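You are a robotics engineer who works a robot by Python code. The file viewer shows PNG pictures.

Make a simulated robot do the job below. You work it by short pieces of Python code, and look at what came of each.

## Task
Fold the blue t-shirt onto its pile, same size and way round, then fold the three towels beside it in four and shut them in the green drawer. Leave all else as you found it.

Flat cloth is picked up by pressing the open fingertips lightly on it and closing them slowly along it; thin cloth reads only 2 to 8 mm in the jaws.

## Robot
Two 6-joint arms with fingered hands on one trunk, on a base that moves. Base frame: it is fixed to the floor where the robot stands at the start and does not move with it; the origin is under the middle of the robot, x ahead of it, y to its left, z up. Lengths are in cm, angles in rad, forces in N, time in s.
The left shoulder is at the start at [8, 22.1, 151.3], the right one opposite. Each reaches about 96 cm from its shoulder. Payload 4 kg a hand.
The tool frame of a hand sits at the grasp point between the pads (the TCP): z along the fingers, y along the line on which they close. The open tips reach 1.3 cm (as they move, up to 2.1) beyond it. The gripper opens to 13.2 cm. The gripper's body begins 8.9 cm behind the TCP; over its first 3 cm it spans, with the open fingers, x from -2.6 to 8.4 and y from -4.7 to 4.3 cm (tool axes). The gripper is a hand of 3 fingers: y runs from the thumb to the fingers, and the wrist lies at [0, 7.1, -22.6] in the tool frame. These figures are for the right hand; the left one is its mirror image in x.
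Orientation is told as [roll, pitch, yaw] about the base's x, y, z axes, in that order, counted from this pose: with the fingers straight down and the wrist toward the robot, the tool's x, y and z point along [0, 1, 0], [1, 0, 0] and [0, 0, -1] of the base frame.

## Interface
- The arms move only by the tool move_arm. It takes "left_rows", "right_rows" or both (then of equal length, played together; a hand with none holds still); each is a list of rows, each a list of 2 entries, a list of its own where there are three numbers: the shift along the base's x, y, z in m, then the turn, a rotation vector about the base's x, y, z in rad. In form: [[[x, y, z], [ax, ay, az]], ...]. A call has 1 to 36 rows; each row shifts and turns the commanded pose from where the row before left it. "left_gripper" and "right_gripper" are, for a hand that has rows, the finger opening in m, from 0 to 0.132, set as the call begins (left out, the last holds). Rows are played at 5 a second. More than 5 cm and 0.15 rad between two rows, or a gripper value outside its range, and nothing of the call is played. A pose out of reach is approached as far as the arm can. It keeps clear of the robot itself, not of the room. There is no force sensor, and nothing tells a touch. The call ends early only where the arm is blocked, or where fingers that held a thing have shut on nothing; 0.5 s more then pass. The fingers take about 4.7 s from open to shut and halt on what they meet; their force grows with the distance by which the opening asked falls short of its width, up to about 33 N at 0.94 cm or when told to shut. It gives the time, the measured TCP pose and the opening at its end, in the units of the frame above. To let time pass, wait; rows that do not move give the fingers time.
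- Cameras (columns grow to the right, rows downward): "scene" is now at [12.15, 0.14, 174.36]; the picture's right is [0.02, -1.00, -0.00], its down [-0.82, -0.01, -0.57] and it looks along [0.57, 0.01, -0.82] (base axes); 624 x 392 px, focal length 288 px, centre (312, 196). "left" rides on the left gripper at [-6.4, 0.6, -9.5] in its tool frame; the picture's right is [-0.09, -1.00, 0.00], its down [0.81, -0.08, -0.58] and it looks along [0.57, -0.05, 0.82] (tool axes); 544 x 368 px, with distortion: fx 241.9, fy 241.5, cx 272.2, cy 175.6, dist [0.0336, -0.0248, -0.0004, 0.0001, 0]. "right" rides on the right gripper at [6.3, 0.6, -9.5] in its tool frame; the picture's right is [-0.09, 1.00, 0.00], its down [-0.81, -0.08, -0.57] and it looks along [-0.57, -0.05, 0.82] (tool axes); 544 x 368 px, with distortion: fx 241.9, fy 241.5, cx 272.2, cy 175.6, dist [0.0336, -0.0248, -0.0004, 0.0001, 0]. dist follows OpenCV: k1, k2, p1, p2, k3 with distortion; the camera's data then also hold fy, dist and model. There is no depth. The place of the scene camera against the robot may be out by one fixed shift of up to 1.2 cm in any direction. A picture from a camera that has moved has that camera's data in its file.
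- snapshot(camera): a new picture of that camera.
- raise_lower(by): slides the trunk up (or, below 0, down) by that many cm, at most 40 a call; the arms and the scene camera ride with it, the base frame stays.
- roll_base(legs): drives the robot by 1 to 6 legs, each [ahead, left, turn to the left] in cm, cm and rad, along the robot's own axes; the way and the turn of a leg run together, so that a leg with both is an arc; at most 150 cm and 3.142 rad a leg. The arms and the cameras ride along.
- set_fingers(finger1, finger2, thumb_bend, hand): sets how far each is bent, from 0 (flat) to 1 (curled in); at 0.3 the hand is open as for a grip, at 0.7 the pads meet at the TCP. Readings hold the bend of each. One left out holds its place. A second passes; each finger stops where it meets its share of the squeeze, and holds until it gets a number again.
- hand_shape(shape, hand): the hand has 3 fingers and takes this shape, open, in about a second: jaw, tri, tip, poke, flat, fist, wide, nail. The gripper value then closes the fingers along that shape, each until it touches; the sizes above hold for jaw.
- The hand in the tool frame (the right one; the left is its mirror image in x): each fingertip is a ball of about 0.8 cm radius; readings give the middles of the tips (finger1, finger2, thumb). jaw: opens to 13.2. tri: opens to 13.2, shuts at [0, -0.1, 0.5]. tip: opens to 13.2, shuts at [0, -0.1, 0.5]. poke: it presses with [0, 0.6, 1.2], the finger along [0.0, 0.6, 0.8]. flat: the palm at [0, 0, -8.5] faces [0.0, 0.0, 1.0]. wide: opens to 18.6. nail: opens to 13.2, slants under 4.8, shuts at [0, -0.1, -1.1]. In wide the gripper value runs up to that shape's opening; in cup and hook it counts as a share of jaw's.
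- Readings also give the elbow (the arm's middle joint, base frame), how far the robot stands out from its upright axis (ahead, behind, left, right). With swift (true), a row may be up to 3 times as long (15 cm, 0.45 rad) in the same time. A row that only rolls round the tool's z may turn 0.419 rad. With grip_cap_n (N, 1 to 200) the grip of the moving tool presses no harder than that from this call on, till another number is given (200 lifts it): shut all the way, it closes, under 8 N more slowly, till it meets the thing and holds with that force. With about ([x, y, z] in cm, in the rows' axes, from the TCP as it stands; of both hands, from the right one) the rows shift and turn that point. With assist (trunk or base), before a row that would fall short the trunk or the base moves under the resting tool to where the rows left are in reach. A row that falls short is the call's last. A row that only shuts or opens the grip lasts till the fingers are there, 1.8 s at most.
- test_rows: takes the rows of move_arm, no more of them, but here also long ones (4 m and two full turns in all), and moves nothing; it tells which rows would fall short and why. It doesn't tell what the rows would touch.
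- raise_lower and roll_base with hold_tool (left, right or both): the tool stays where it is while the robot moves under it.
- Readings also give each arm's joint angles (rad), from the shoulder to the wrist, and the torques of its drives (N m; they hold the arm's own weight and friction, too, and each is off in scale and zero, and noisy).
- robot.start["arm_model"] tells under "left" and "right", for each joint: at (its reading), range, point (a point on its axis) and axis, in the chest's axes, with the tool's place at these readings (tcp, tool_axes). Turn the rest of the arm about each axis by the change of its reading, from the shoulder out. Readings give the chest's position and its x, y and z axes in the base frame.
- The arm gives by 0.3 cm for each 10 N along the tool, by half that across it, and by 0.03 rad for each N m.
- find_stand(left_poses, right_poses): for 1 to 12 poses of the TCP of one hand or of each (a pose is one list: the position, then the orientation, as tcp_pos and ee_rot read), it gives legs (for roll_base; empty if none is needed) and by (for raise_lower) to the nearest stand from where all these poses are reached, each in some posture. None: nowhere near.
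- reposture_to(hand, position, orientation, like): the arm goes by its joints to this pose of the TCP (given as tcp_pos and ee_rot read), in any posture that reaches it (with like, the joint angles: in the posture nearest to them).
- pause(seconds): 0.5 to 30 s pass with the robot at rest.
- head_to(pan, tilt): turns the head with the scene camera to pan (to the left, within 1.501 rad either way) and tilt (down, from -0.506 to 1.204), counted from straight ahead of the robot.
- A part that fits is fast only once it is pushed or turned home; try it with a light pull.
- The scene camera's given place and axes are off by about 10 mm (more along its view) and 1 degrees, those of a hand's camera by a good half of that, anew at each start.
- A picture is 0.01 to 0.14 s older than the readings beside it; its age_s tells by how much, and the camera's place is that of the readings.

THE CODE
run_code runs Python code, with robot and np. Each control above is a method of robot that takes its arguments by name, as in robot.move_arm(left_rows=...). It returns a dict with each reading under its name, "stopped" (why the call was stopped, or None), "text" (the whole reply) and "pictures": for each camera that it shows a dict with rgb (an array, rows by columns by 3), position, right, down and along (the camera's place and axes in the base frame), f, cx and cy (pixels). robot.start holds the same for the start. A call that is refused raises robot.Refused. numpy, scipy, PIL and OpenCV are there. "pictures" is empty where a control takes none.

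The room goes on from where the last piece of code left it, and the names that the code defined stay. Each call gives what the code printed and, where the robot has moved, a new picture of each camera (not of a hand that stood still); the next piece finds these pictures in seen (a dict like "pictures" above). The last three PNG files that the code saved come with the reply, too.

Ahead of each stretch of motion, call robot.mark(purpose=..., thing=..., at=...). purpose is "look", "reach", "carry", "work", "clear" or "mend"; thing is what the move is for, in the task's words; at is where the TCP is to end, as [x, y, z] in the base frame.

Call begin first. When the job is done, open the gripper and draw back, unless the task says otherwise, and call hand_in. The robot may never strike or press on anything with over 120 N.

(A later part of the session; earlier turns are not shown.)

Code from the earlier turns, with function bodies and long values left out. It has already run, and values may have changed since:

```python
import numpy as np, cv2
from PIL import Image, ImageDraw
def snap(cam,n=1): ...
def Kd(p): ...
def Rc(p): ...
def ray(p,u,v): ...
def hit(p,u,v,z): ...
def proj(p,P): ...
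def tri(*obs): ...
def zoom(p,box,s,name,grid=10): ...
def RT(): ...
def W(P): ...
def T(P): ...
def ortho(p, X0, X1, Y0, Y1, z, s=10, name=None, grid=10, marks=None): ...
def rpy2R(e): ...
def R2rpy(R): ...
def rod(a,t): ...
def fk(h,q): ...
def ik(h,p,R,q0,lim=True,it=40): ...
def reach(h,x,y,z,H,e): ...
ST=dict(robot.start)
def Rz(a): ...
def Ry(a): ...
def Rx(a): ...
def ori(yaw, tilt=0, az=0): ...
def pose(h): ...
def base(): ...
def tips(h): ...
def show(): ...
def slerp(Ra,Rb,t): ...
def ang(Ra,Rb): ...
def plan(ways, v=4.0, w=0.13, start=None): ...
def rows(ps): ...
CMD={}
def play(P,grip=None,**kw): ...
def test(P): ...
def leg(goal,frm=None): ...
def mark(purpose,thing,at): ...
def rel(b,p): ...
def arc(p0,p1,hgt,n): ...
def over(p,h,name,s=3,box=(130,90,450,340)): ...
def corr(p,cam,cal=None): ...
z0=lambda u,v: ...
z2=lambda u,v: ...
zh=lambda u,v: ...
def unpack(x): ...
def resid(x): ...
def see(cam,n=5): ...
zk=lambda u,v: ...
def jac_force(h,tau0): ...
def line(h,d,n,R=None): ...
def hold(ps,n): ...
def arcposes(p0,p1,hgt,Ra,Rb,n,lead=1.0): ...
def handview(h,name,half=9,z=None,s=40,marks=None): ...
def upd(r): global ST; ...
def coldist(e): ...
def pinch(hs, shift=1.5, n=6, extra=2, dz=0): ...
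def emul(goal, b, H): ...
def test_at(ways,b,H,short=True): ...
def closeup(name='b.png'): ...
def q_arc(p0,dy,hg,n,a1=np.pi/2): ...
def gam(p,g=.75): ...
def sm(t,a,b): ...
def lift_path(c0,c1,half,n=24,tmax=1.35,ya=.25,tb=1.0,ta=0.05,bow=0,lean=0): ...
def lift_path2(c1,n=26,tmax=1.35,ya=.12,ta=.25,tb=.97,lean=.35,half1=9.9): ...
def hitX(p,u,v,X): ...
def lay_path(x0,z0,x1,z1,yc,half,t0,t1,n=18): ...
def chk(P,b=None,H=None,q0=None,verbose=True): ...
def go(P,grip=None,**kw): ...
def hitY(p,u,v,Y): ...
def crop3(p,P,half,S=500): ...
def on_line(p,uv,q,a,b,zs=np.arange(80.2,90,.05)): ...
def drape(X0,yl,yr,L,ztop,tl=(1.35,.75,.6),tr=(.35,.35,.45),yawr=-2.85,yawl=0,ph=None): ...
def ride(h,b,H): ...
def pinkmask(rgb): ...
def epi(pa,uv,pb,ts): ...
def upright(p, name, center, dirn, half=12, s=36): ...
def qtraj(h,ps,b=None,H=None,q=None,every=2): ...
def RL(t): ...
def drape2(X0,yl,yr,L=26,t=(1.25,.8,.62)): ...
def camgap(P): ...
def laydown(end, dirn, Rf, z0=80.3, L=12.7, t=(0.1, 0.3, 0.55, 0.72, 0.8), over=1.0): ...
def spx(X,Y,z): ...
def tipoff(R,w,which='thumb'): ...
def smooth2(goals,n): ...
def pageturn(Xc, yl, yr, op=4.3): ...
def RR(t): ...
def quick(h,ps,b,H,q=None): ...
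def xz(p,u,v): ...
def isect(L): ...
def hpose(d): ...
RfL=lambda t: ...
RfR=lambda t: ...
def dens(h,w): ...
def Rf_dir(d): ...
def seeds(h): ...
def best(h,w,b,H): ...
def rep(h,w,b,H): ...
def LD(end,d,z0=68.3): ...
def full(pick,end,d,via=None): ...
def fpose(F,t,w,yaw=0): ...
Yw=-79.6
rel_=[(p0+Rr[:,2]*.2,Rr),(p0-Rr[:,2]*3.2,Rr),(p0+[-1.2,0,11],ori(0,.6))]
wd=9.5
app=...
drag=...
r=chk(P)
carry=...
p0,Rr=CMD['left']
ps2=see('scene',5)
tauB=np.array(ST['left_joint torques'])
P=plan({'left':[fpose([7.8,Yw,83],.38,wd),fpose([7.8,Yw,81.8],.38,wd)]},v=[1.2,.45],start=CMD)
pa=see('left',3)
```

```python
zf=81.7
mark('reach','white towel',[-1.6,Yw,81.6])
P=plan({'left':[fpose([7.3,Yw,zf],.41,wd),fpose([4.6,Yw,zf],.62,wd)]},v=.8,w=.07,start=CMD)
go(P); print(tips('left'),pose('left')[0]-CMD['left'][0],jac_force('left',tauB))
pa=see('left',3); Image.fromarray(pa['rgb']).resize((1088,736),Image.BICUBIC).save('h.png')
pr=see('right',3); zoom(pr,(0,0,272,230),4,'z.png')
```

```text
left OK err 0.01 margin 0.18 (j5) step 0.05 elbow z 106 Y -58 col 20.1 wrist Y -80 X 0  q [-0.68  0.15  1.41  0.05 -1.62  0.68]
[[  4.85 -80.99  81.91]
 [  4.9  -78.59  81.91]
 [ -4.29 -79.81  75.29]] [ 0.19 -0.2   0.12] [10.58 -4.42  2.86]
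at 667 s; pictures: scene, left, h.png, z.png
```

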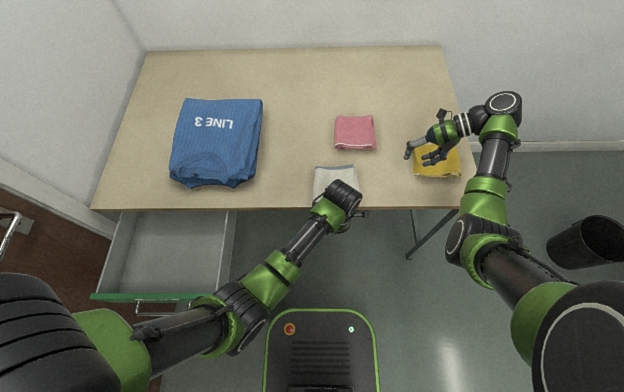

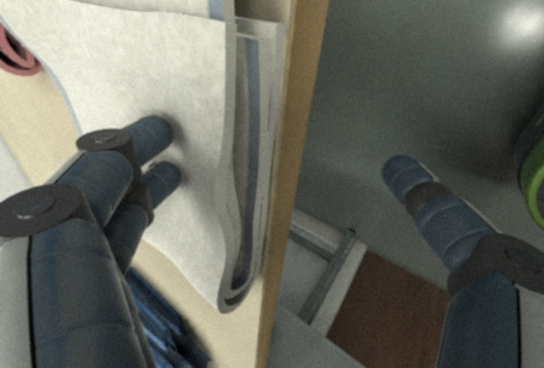

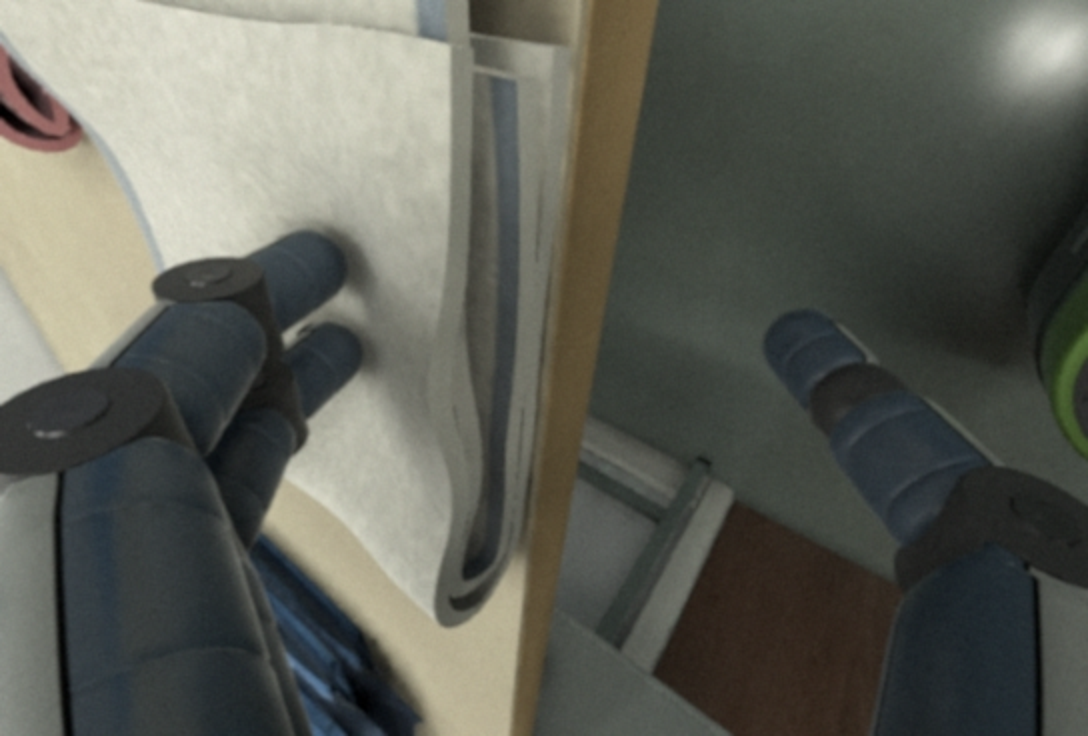

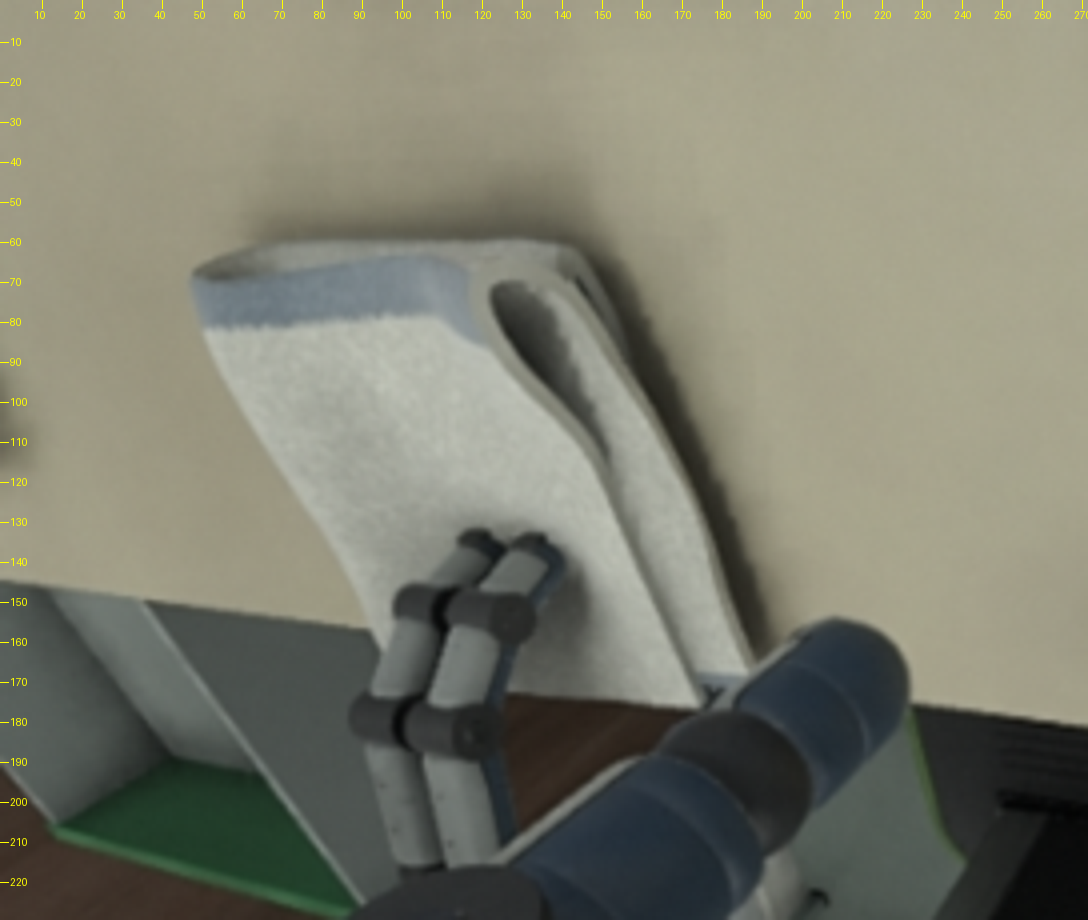

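```python
P=plan({'left':[fpose([2.6,Yw,zf+.05],.85,wd),fpose([.5,Yw,zf+.05],1.08,wd)]},v=.8,w=.07,start=CMD)
go(P); print(tips('left'),pose('left')[0]-CMD['left'][0],jac_force('left',tauB))
pa=see('left',3); Image.fromarray(pa['rgb']).resize((1088,736),Image.BICUBIC).save('h.png')
ps2=see('scene',5); zoom(ps2,(290,150,390,250),8,'z.png')
```

```text
left OK err 0.00 margin 0.39 (j5) step 0.06 elbow z 104 Y -54 col 16.2 wrist Y -80 X -8  q [-0.89 -0.04  1.41 -0.32 -1.14  0.99]
[[  0.53 -80.99  81.81]
 [  0.5  -78.58  81.8 ]
 [ -4.75 -79.83  71.99]] [ 0.03 -0.2   0.11] [16.93 -7.93 -1.94]
at 670 s; pictures: scene, left, h.png, z.png
```

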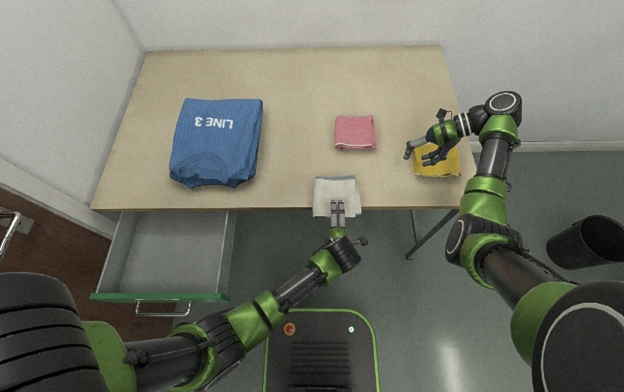

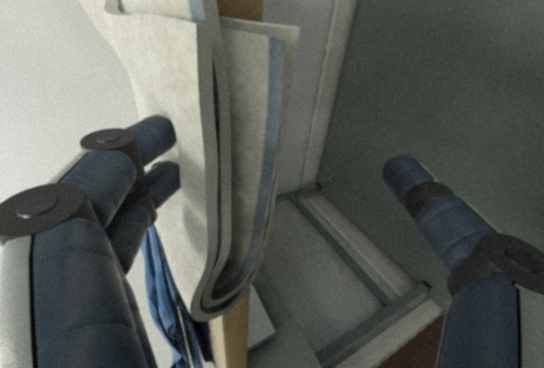

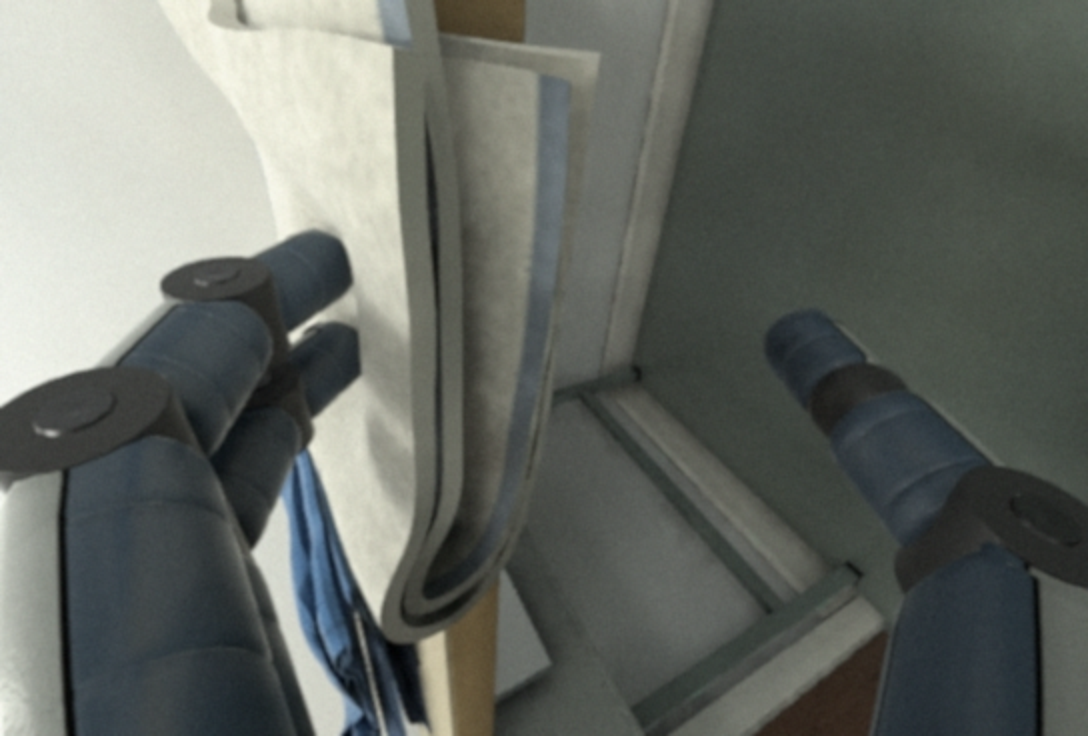

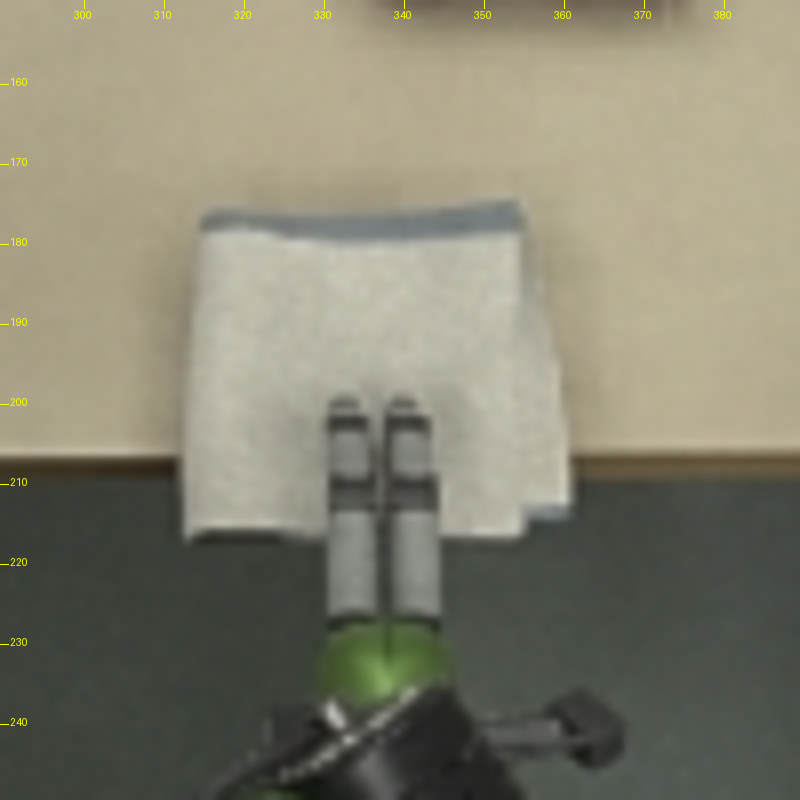

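```python
def clamp(h,C,Rc,extra=9):
    p0,Ra=CMD[h]; ss=[0,.16,.32,.47,.6,.71,.81,.89,.95,1]
    ps_=[(p0+(np.array(C)-p0)*s,slerp(Ra,Rc,s)) for s in ss]
    return go({h:hold(ps_,extra)},{h:0})
clamp('left',[-1.6,Yw,81.4],ori(0,1.15)); show(); print(tips('left'))
pa=see('left',3); Image.fromarray(pa['rgb']).resize((1088,736),Image.BICUBIC).save('h.png')
ps2=see('scene',5); zoom(ps2,(290,150,390,250),8,'z.png')
```

```text
left OK err 0.01 margin 0.81 (j5) step 0.02 elbow z 104 Y -53 col 16.1 wrist Y -80 X -19  q [-0.89 -0.06  1.53 -0.37 -1.2   0.98]
left [ -1.69 -79.72  81.19] rpy [ 0.01 -1.15 -0.01] w 3.19 q [-0.9  -0.07  1.53 -0.38 -1.2   0.99]
right [   9.99 -103.08   91.89] rpy [ 0.    0.35 -1.57] w 4.56 q [ 0.39  0.48  1.21  1.05 -1.96  1.48]
base [-49.33 -74.4   -0.  ] H 142.0 t 673.9
[[  0.67 -80.92  85.28]
 [  0.71 -78.52  85.42]
 [ -1.4  -79.75  80.97]]
at 676 s; pictures: scene, left, h.png, z.png
```

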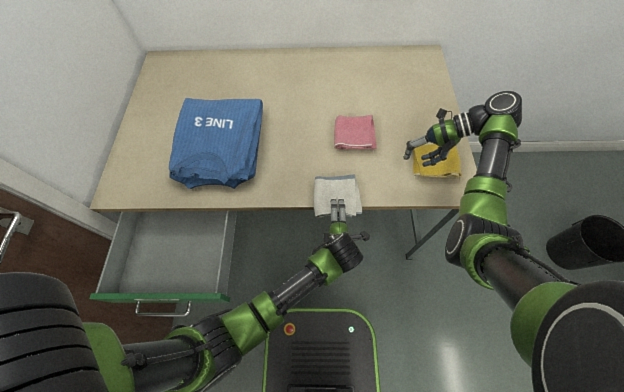

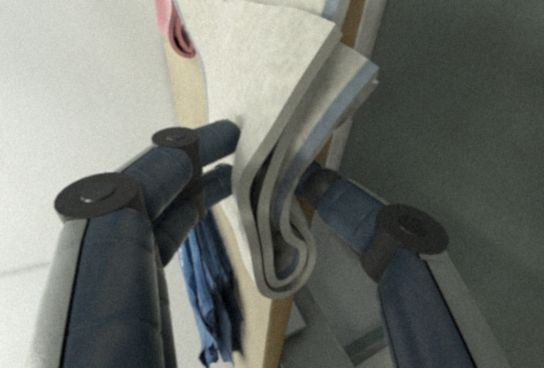

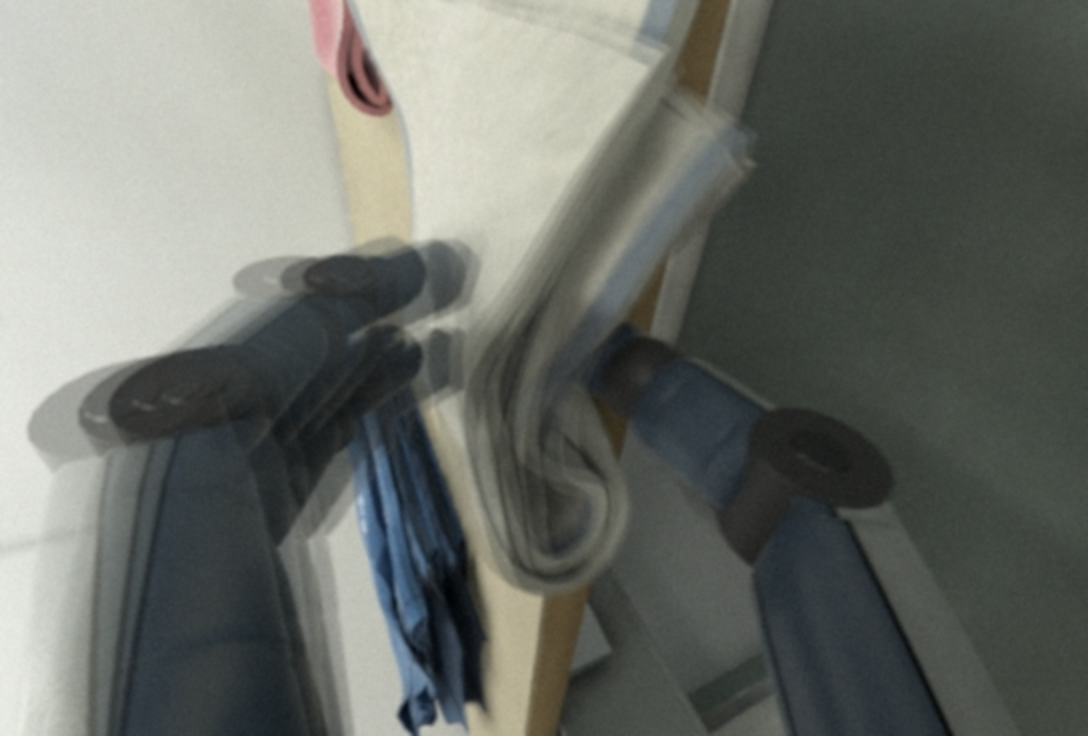

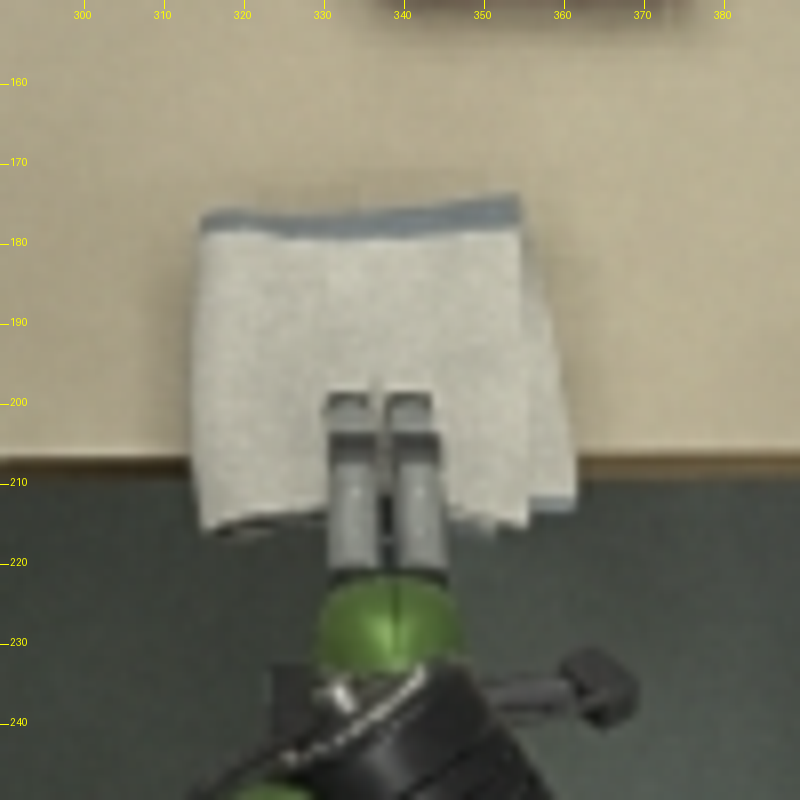

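```python
upd(robot.pause(seconds=.5)); show(); print(tips('left'))
pa=see('left',3); Image.fromarray(pa['rgb']).resize((1088,736),Image.BICUBIC).save('h.png')
pr=see('right',3); zoom(pr,(0,0,272,230),4,'z.png')
```

```text
left [ -1.7  -79.73  81.21] rpy [ 0.01 -1.15 -0.01] w 0.6 q [-0.9  -0.07  1.53 -0.38 -1.2   0.99]
right [   9.99 -103.08   91.89] rpy [ 0.    0.35 -1.57] w 4.56 q [ 0.39  0.48  1.21  1.05 -1.96  1.48]
base [-49.33 -74.4   -0.  ] H 142.01 t 676.2
[[ -0.09 -80.96  83.22]
 [ -0.2  -78.56  83.15]
 [ -1.41 -79.71  80.47]]
at 676 s; pictures: scene, left, h.png, z.png
```

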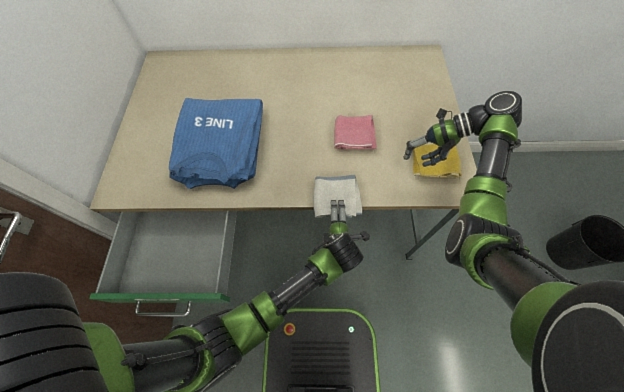

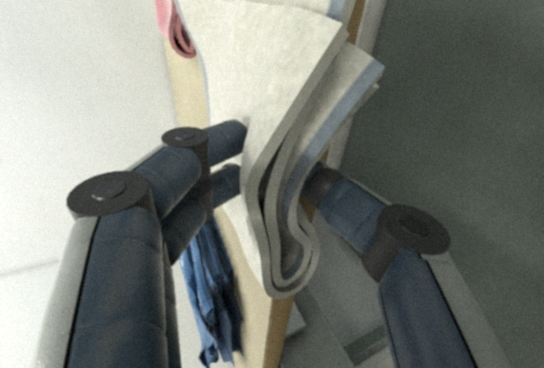

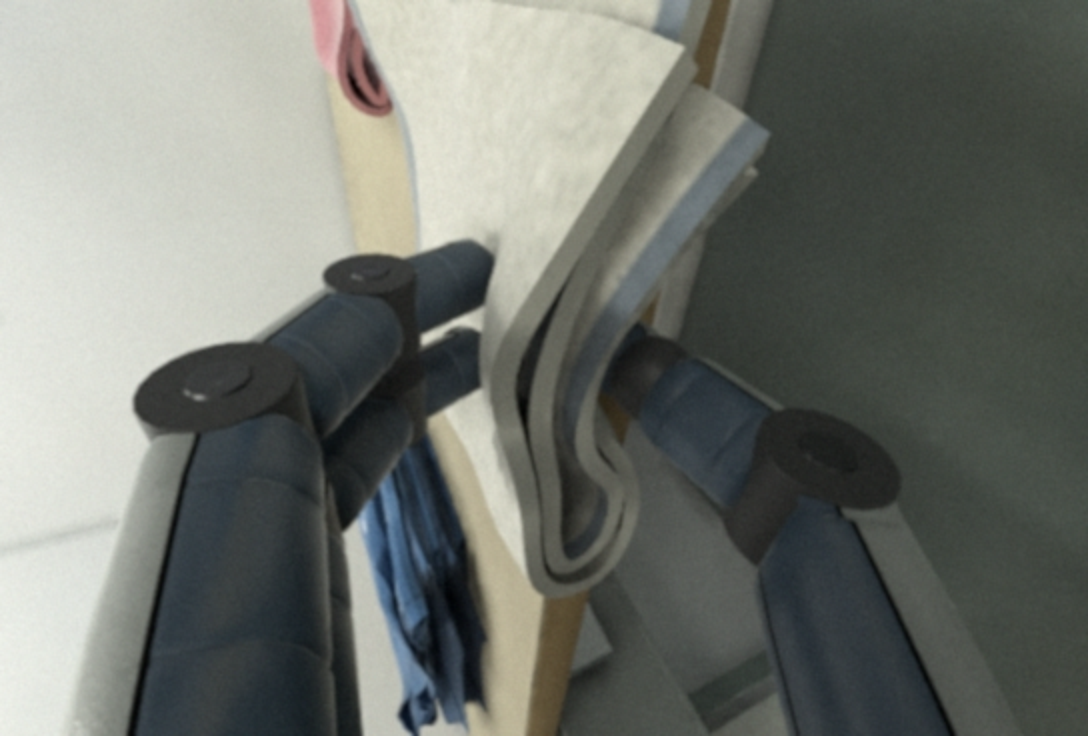

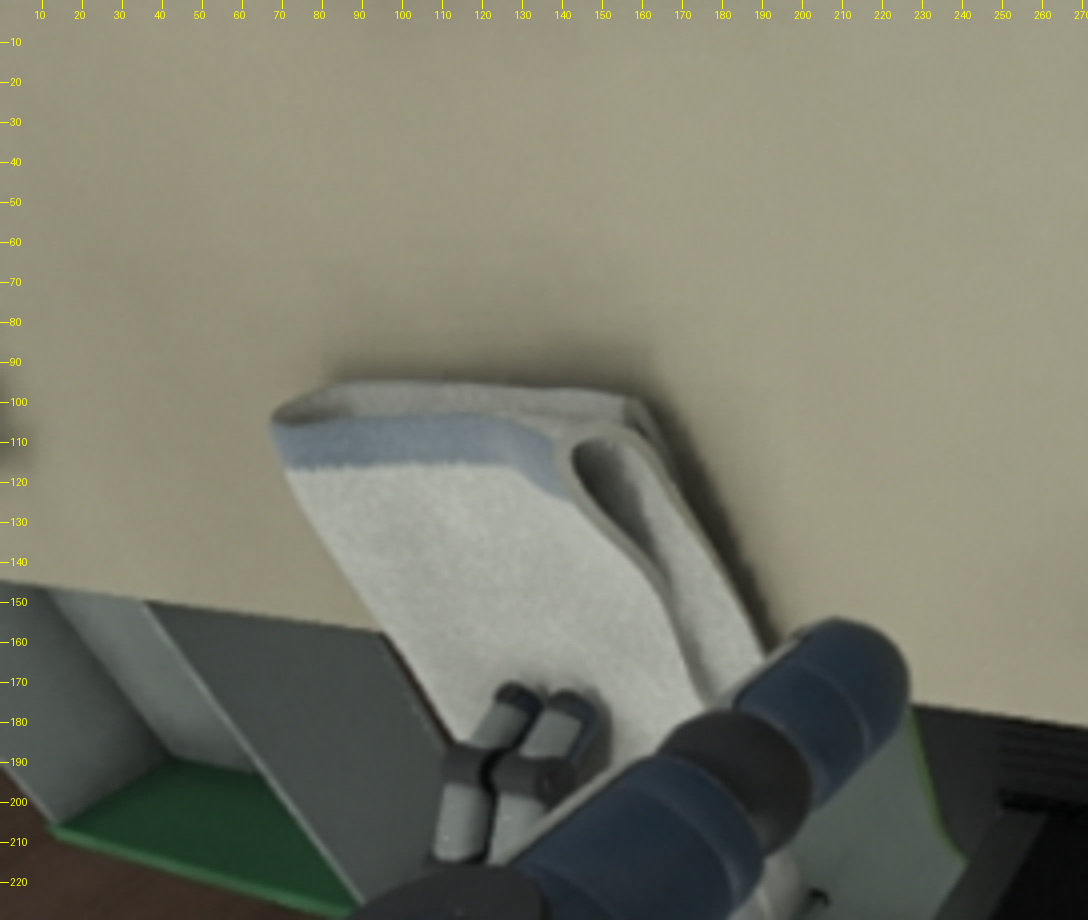

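```python
mark('carry','white towel',[-13,-34.8,72.2])
upd(robot.raise_lower(by=9))
for h in CMD: CMD[h]=pose(h)
show(); print(tips('left'))
pa=see('left',3); Image.fromarray(pa['rgb']).resize((1088,736),Image.BICUBIC).save('h.png')
pr=see('right',3); zoom(pr,(0,0,272,230),4,'z.png')
ps2=see('scene',5); zoom(ps2,(290,150,390,250),8,'o.png')
```

```text
left [ -1.64 -79.75  90.13] rpy [ 0.01 -1.15 -0.01] w 0.58 q [-0.9  -0.07  1.53 -0.38 -1.2   0.99]
right [  10.04 -103.08  100.82] rpy [ 0.    0.35 -1.57] w 4.56 q [ 0.39  0.48  1.21  1.05 -1.96  1.48]
base [-49.33 -74.4   -0.  ] H 150.97 t 678.1
[[ -0.33 -80.97  91.83]
 [ -0.37 -78.58  91.71]
 [ -1.41 -79.67  89.78]]
at 679 s; pictures: scene, right, left, h.png, z.png, o.png
```

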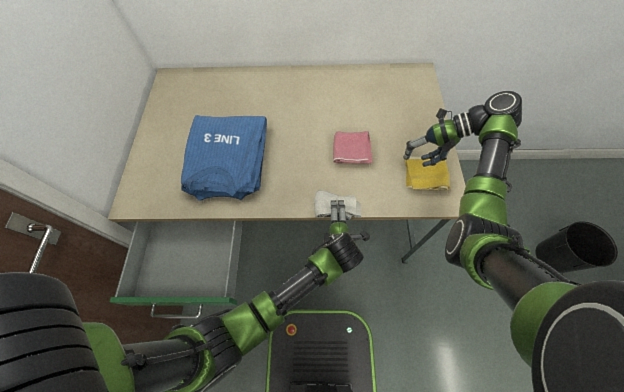

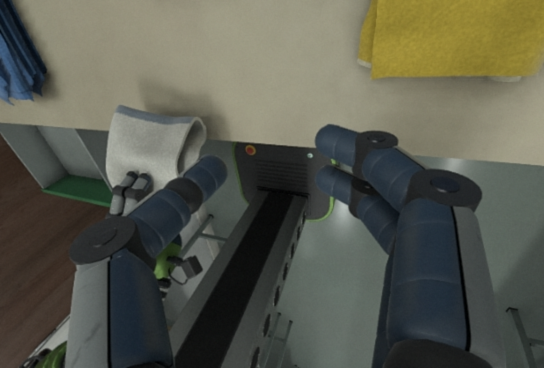

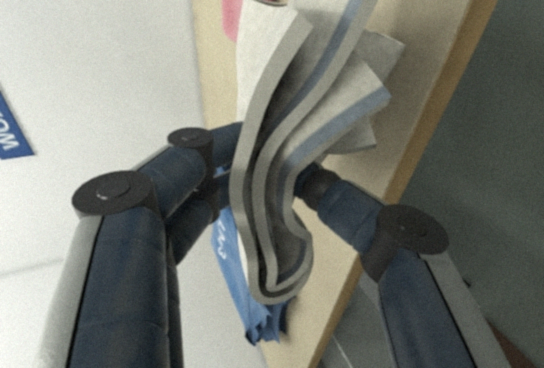

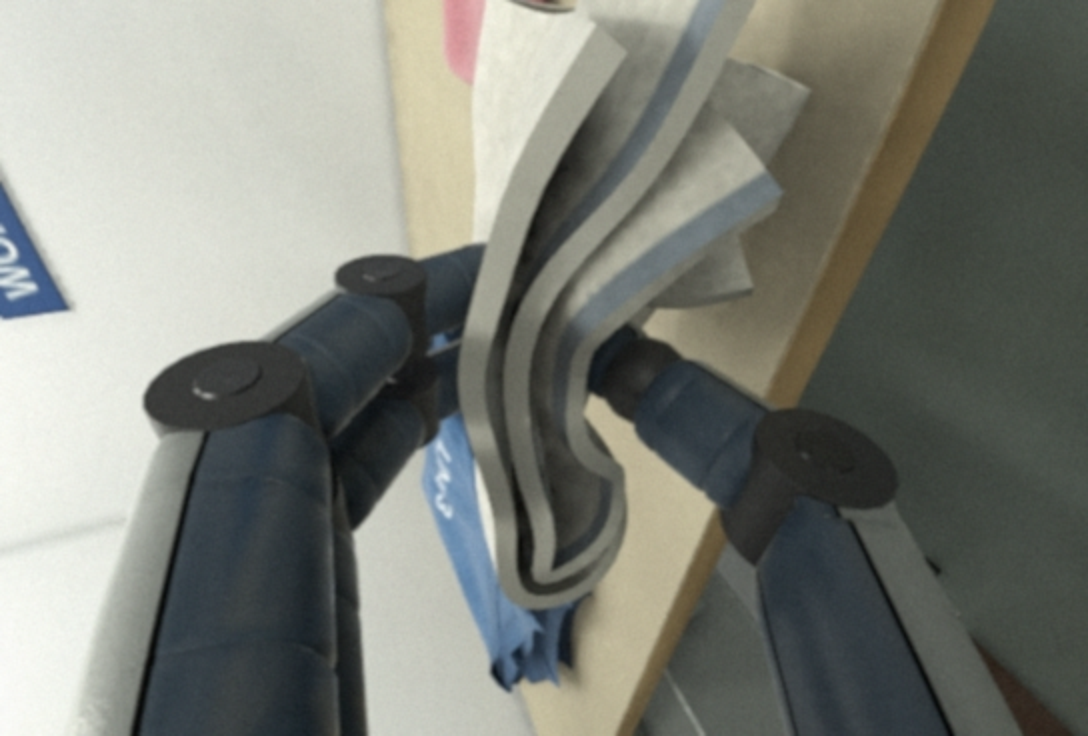

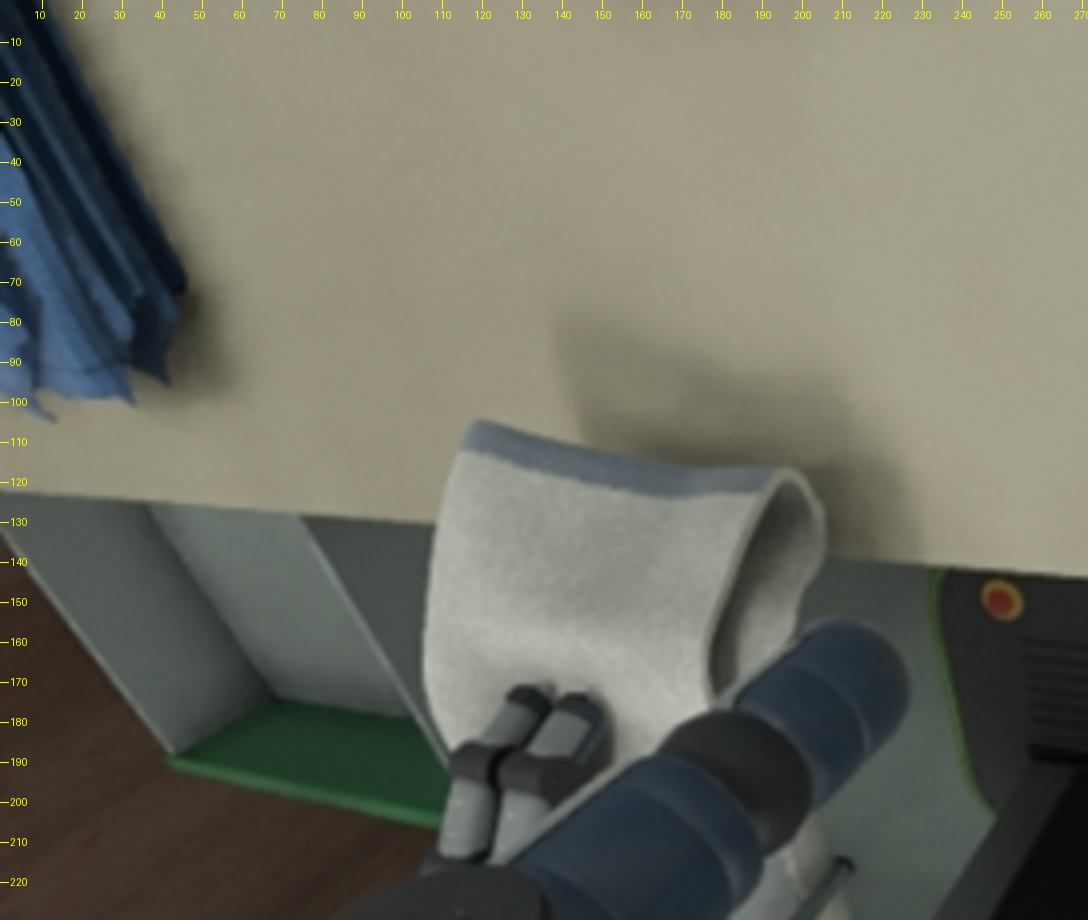

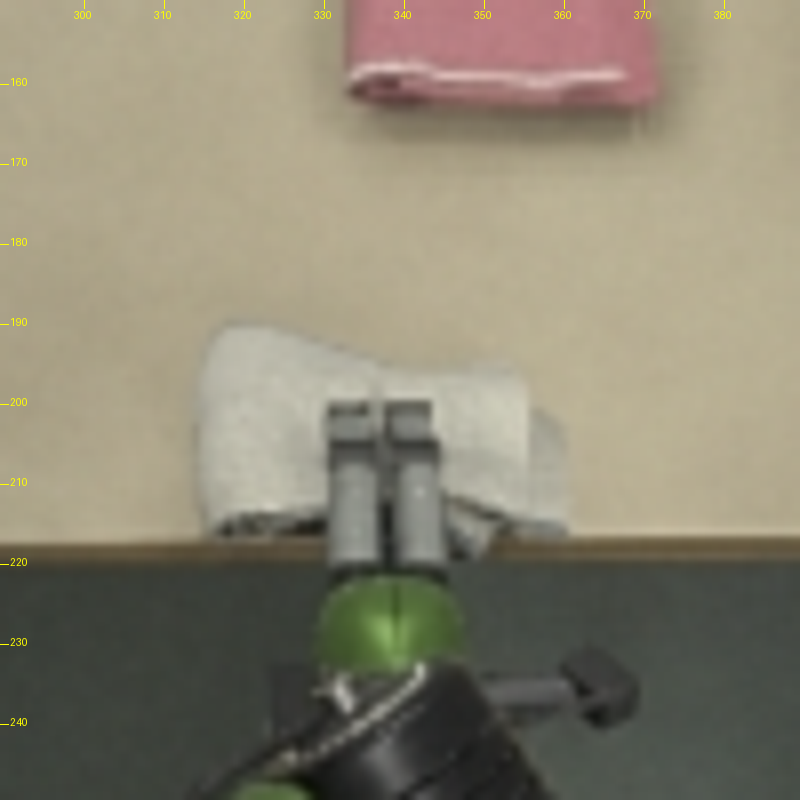

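```python
Yd=-34.6
carry=[([-4,-77,93],ori(0,.9)),([-6,-62,94],ori(0,.66)),([-7,-44,93],ori(0,.62)),([-7.5,Yd,90],ori(0,.62)),([-7,Yd,84],ori(0,.62)),([-5,Yd,81],ori(0,.62))]
P=plan({'left':carry},v=[2,3.2,3.5,3,2,1.3],w=.08,start=CMD); go(P); show()
pa=see('left',3); Image.fromarray(gam(pa,.8)['rgb']).resize((1088,736),Image.BICUBIC).save('h.png')
ps2=see('scene',5); zoom(gam(ps2,.8),(110,180,260,320),7,'z.png')
pr=see('right',3); zoom(gam(pr,.7),(0,80,160,230),6,'o.png')
```

```text
left OK err 0.00 margin 0.20 (j5) step 0.11 elbow z 113 Y -50 col 10.5 wrist Y -35 X -13  q [ 0.55 -0.07  1.46 -0.04 -1.46 -0.54]
left [ -5.03 -34.54  81.1 ] rpy [-0.01 -0.62  0.01] w 0.6 q [ 0.56 -0.08  1.48 -0.04 -1.47 -0.55]
right [  10.03 -102.98  100.9 ] rpy [ 0.    0.35 -1.57] w 4.56 q [ 0.39  0.48  1.21  1.05 -1.96  1.48]
base [-49.33 -74.4   -0.  ] H 150.97 t 684.2
at 685 s; pictures: scene, left, h.png, z.png, o.png
```

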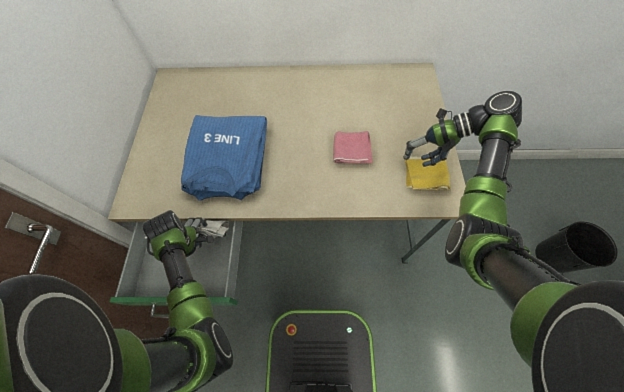

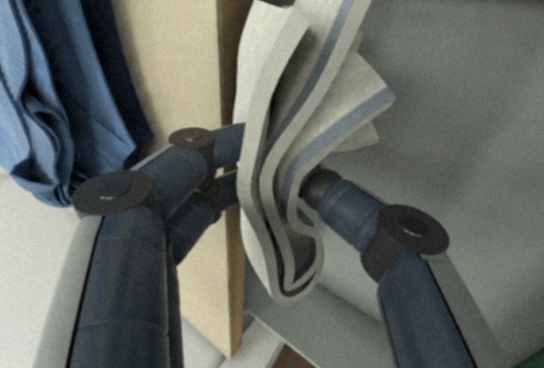

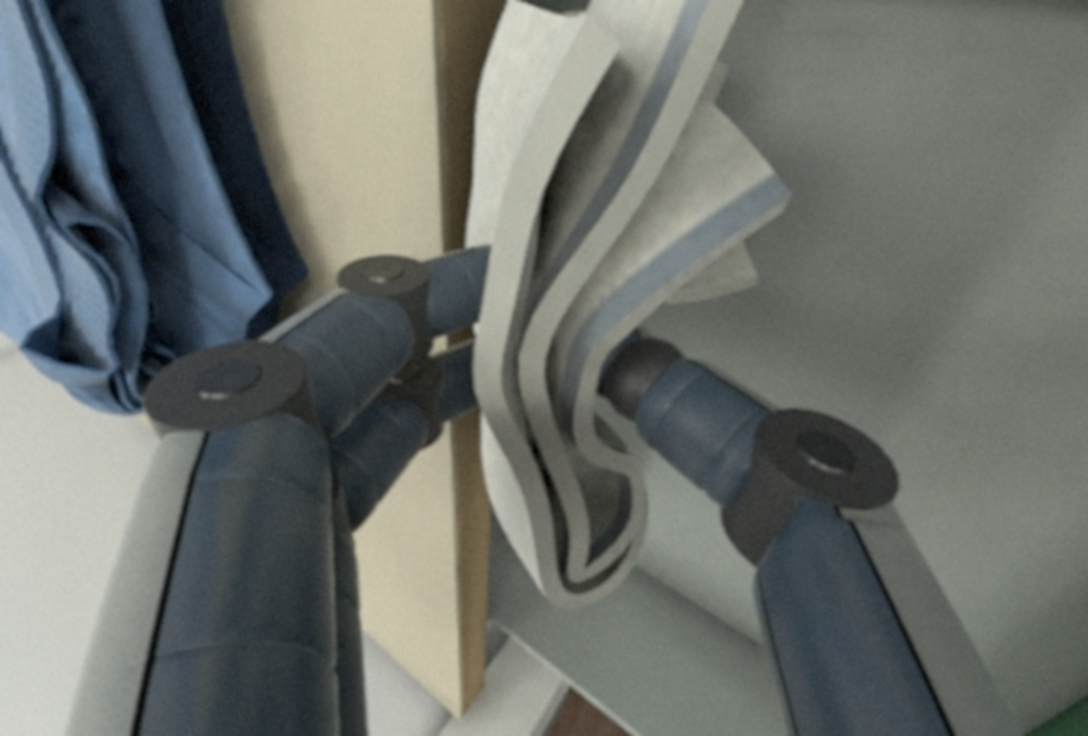

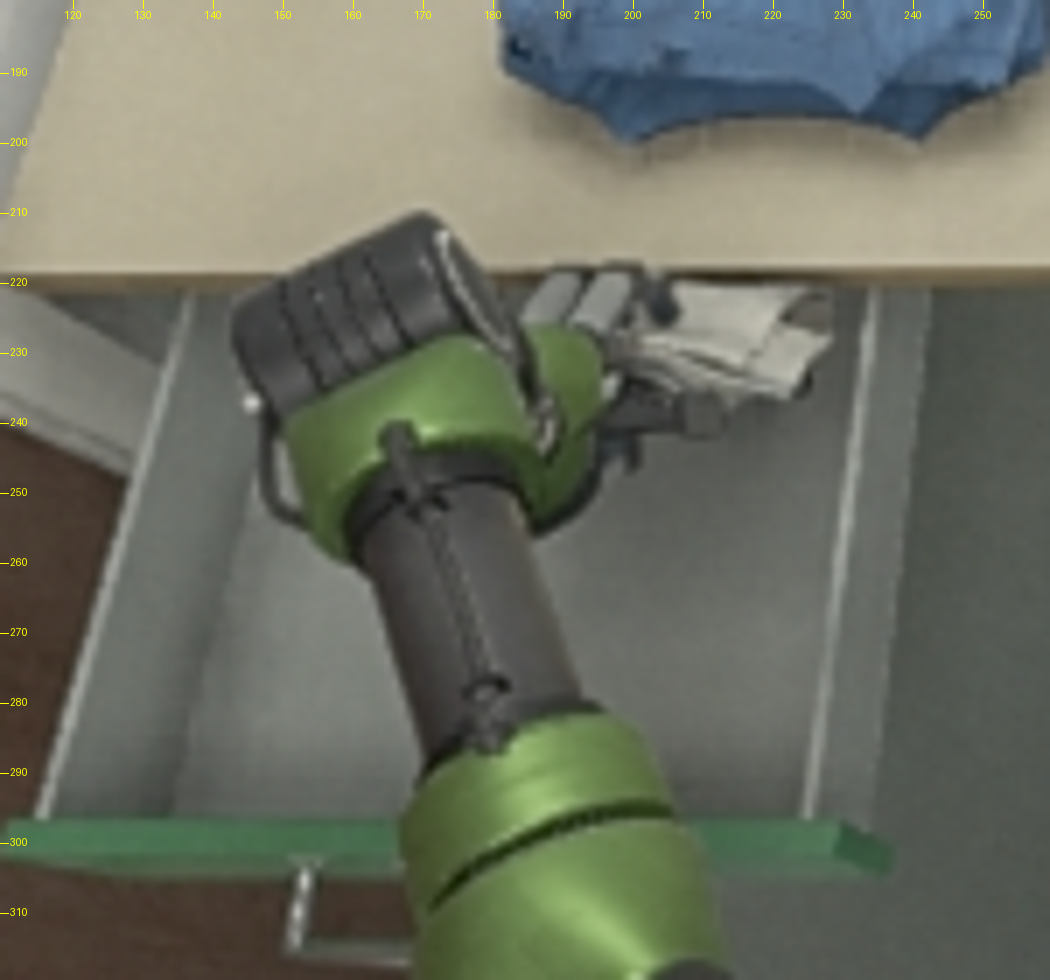

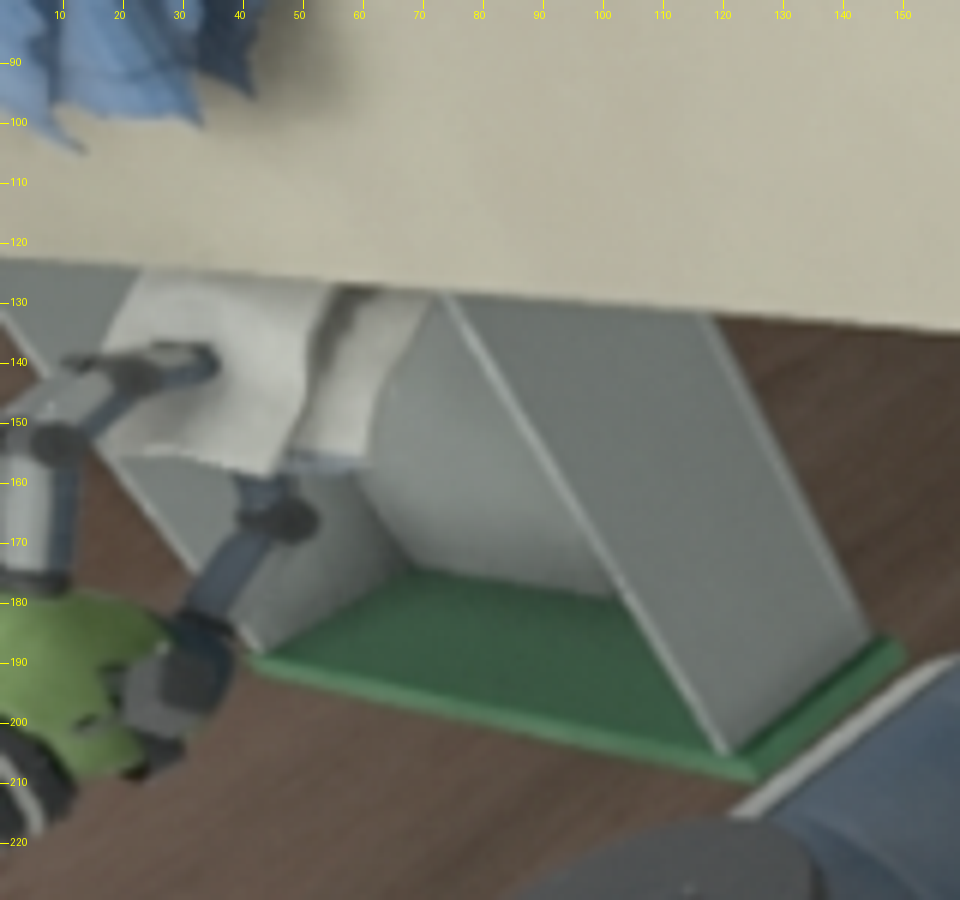

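```python
lay=[([-5,Yd,79],ori(0,.62)),([-7.5,Yd,76.8],ori(0,.66)),([-11,Yd,74.8],ori(0,.72)),([-13.8,Yd,73.8],ori(0,.76)),([-13.2,Yd,72.1],ori(0,.78))]
P=plan({'left':lay},v=[1.1,1.2,1.2,1.1,.6],w=.08,start=CMD); go(P); show(); print(tips('left'))
pa=see('left',3); Image.fromarray(gam(pa,.8)['rgb']).resize((1088,736),Image.BICUBIC).save('h.png')
ps2=see('scene',5); zoom(gam(ps2,.8),(110,180,260,320),7,'z.png')
```

```text
left OK err 0.02 margin 0.55 (j5) step 0.04 elbow z 113 Y -51 col 11.7 wrist Y -35 X -13  q [ 0.8  -0.18  1.23  0.07 -0.99 -0.83]
left [-13.19 -34.51  72.22] rpy [-0.   -0.77  0.01] w 0.6 q [ 0.81 -0.18  1.24  0.07 -1.01 -0.84]
right [  10.02 -102.99  100.9 ] rpy [ 0.    0.35 -1.57] w 4.56 q [ 0.39  0.48  1.21  1.05 -1.96  1.48]
base [-49.33 -74.4   -0.  ] H 150.97 t 688.4
[[-11.37 -35.77  73.29]
 [-11.55 -33.37  73.31]
 [-13.14 -34.5   71.71]]
at 694 s; pictures: scene, left, h.png, z.png
```

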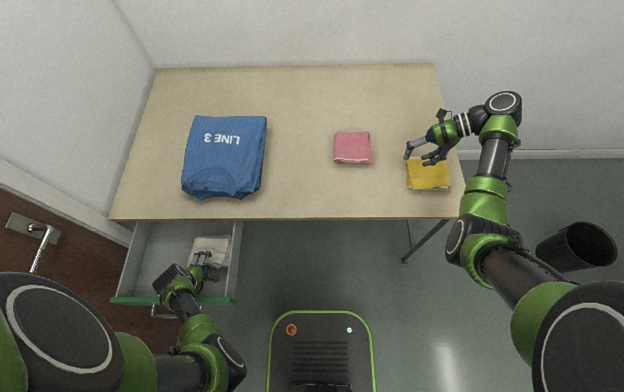

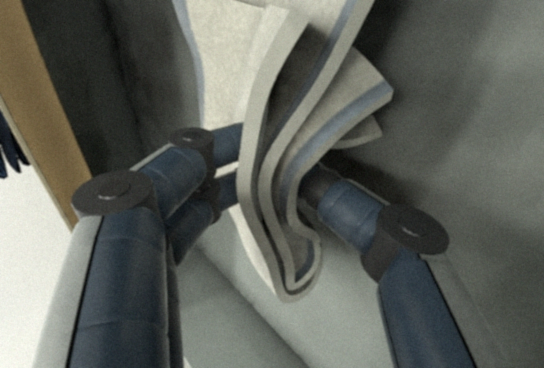

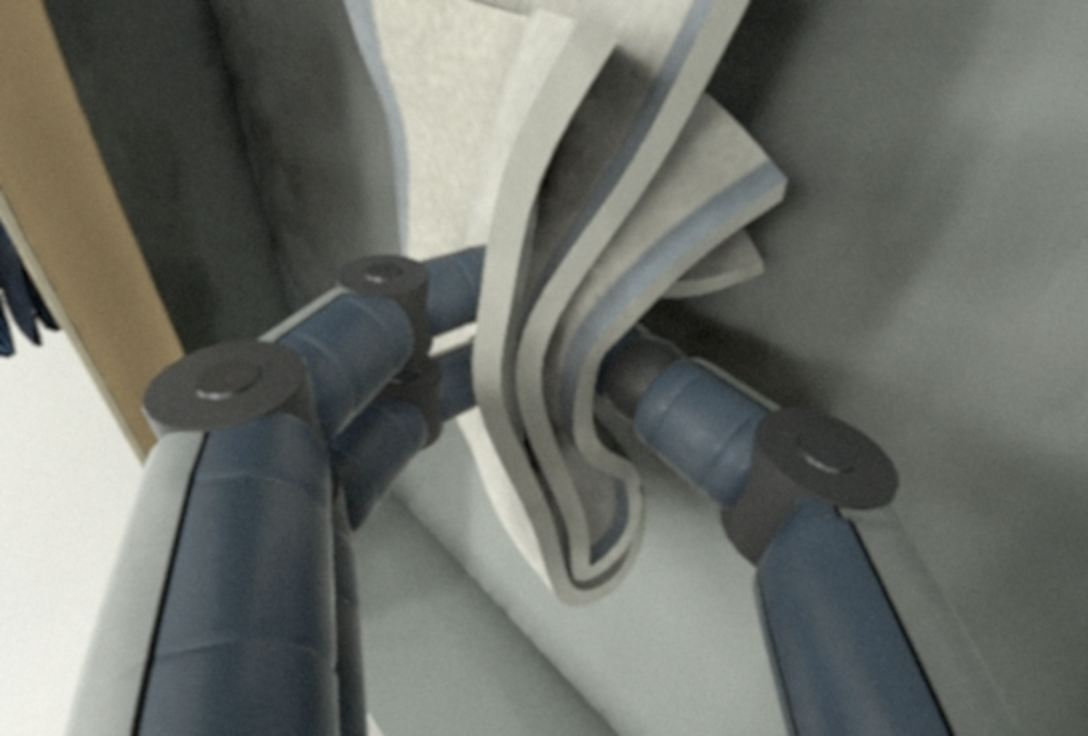

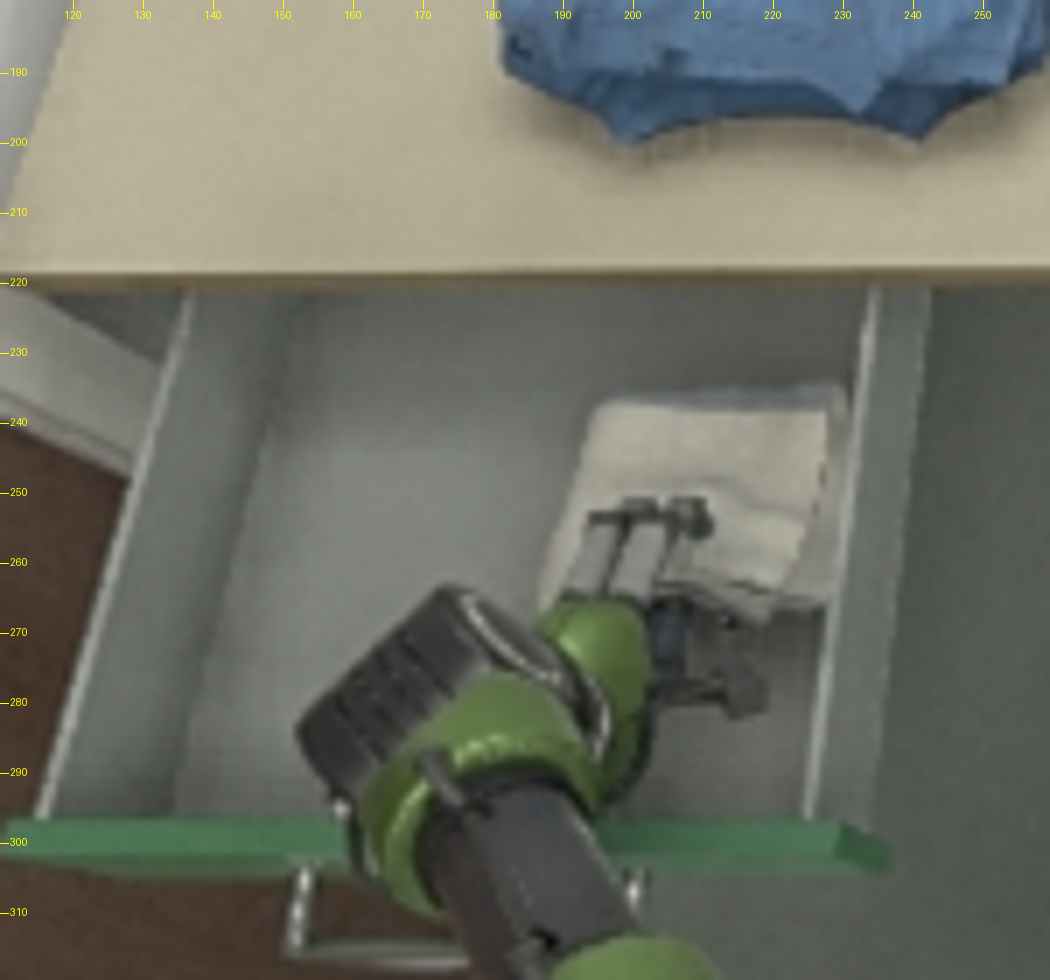

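```python
Rr=ori(0,.8)
rl=[([-13.2,Yd,71.7],Rr),([-14.2,Yd,71.7],Rr),([-18.3,Yd,72.4],Rr),([-19.5,Yd,78],ori(0,.75))]
mark('clear','white towel',rl[-1][0])
P=plan({'left':rl},v=[.1,.34,.9,2],w=.08,start=CMD); go(P,{'left':4.2}); show(); print(tips('left'))
pa=see('left',3); Image.fromarray(gam(pa,.8)['rgb']).resize((1088,736),Image.BICUBIC).save('h.png')
ps2=see('scene',5); zoom(gam(ps2,.8),(110,180,260,320),7,'z.png')
```

```text
left OK err 0.02 margin 0.79 (j2) step 0.10 elbow z 113 Y -54 col 7.4 wrist Y -35 X -24  q [ 0.99 -0.36  1.58  0.04 -1.19 -1.01]
left [-19.47 -34.52  78.11] rpy [ 0.   -0.74  0.  ] w 4.34 q [ 1.   -0.36  1.59  0.04 -1.2  -1.01]
right [  10.   -103.01  100.9 ] rpy [ 0.    0.35 -1.57] w 4.56 q [ 0.38  0.48  1.21  1.05 -1.96  1.48]
base [-49.33 -74.4   -0.  ] H 150.97 t 697.5
[[-16.97 -35.73  79.69]
 [-16.97 -33.32  79.67]
 [-21.4  -34.56  75.72]]
at 698 s; pictures: scene, left, h.png, z.png
```

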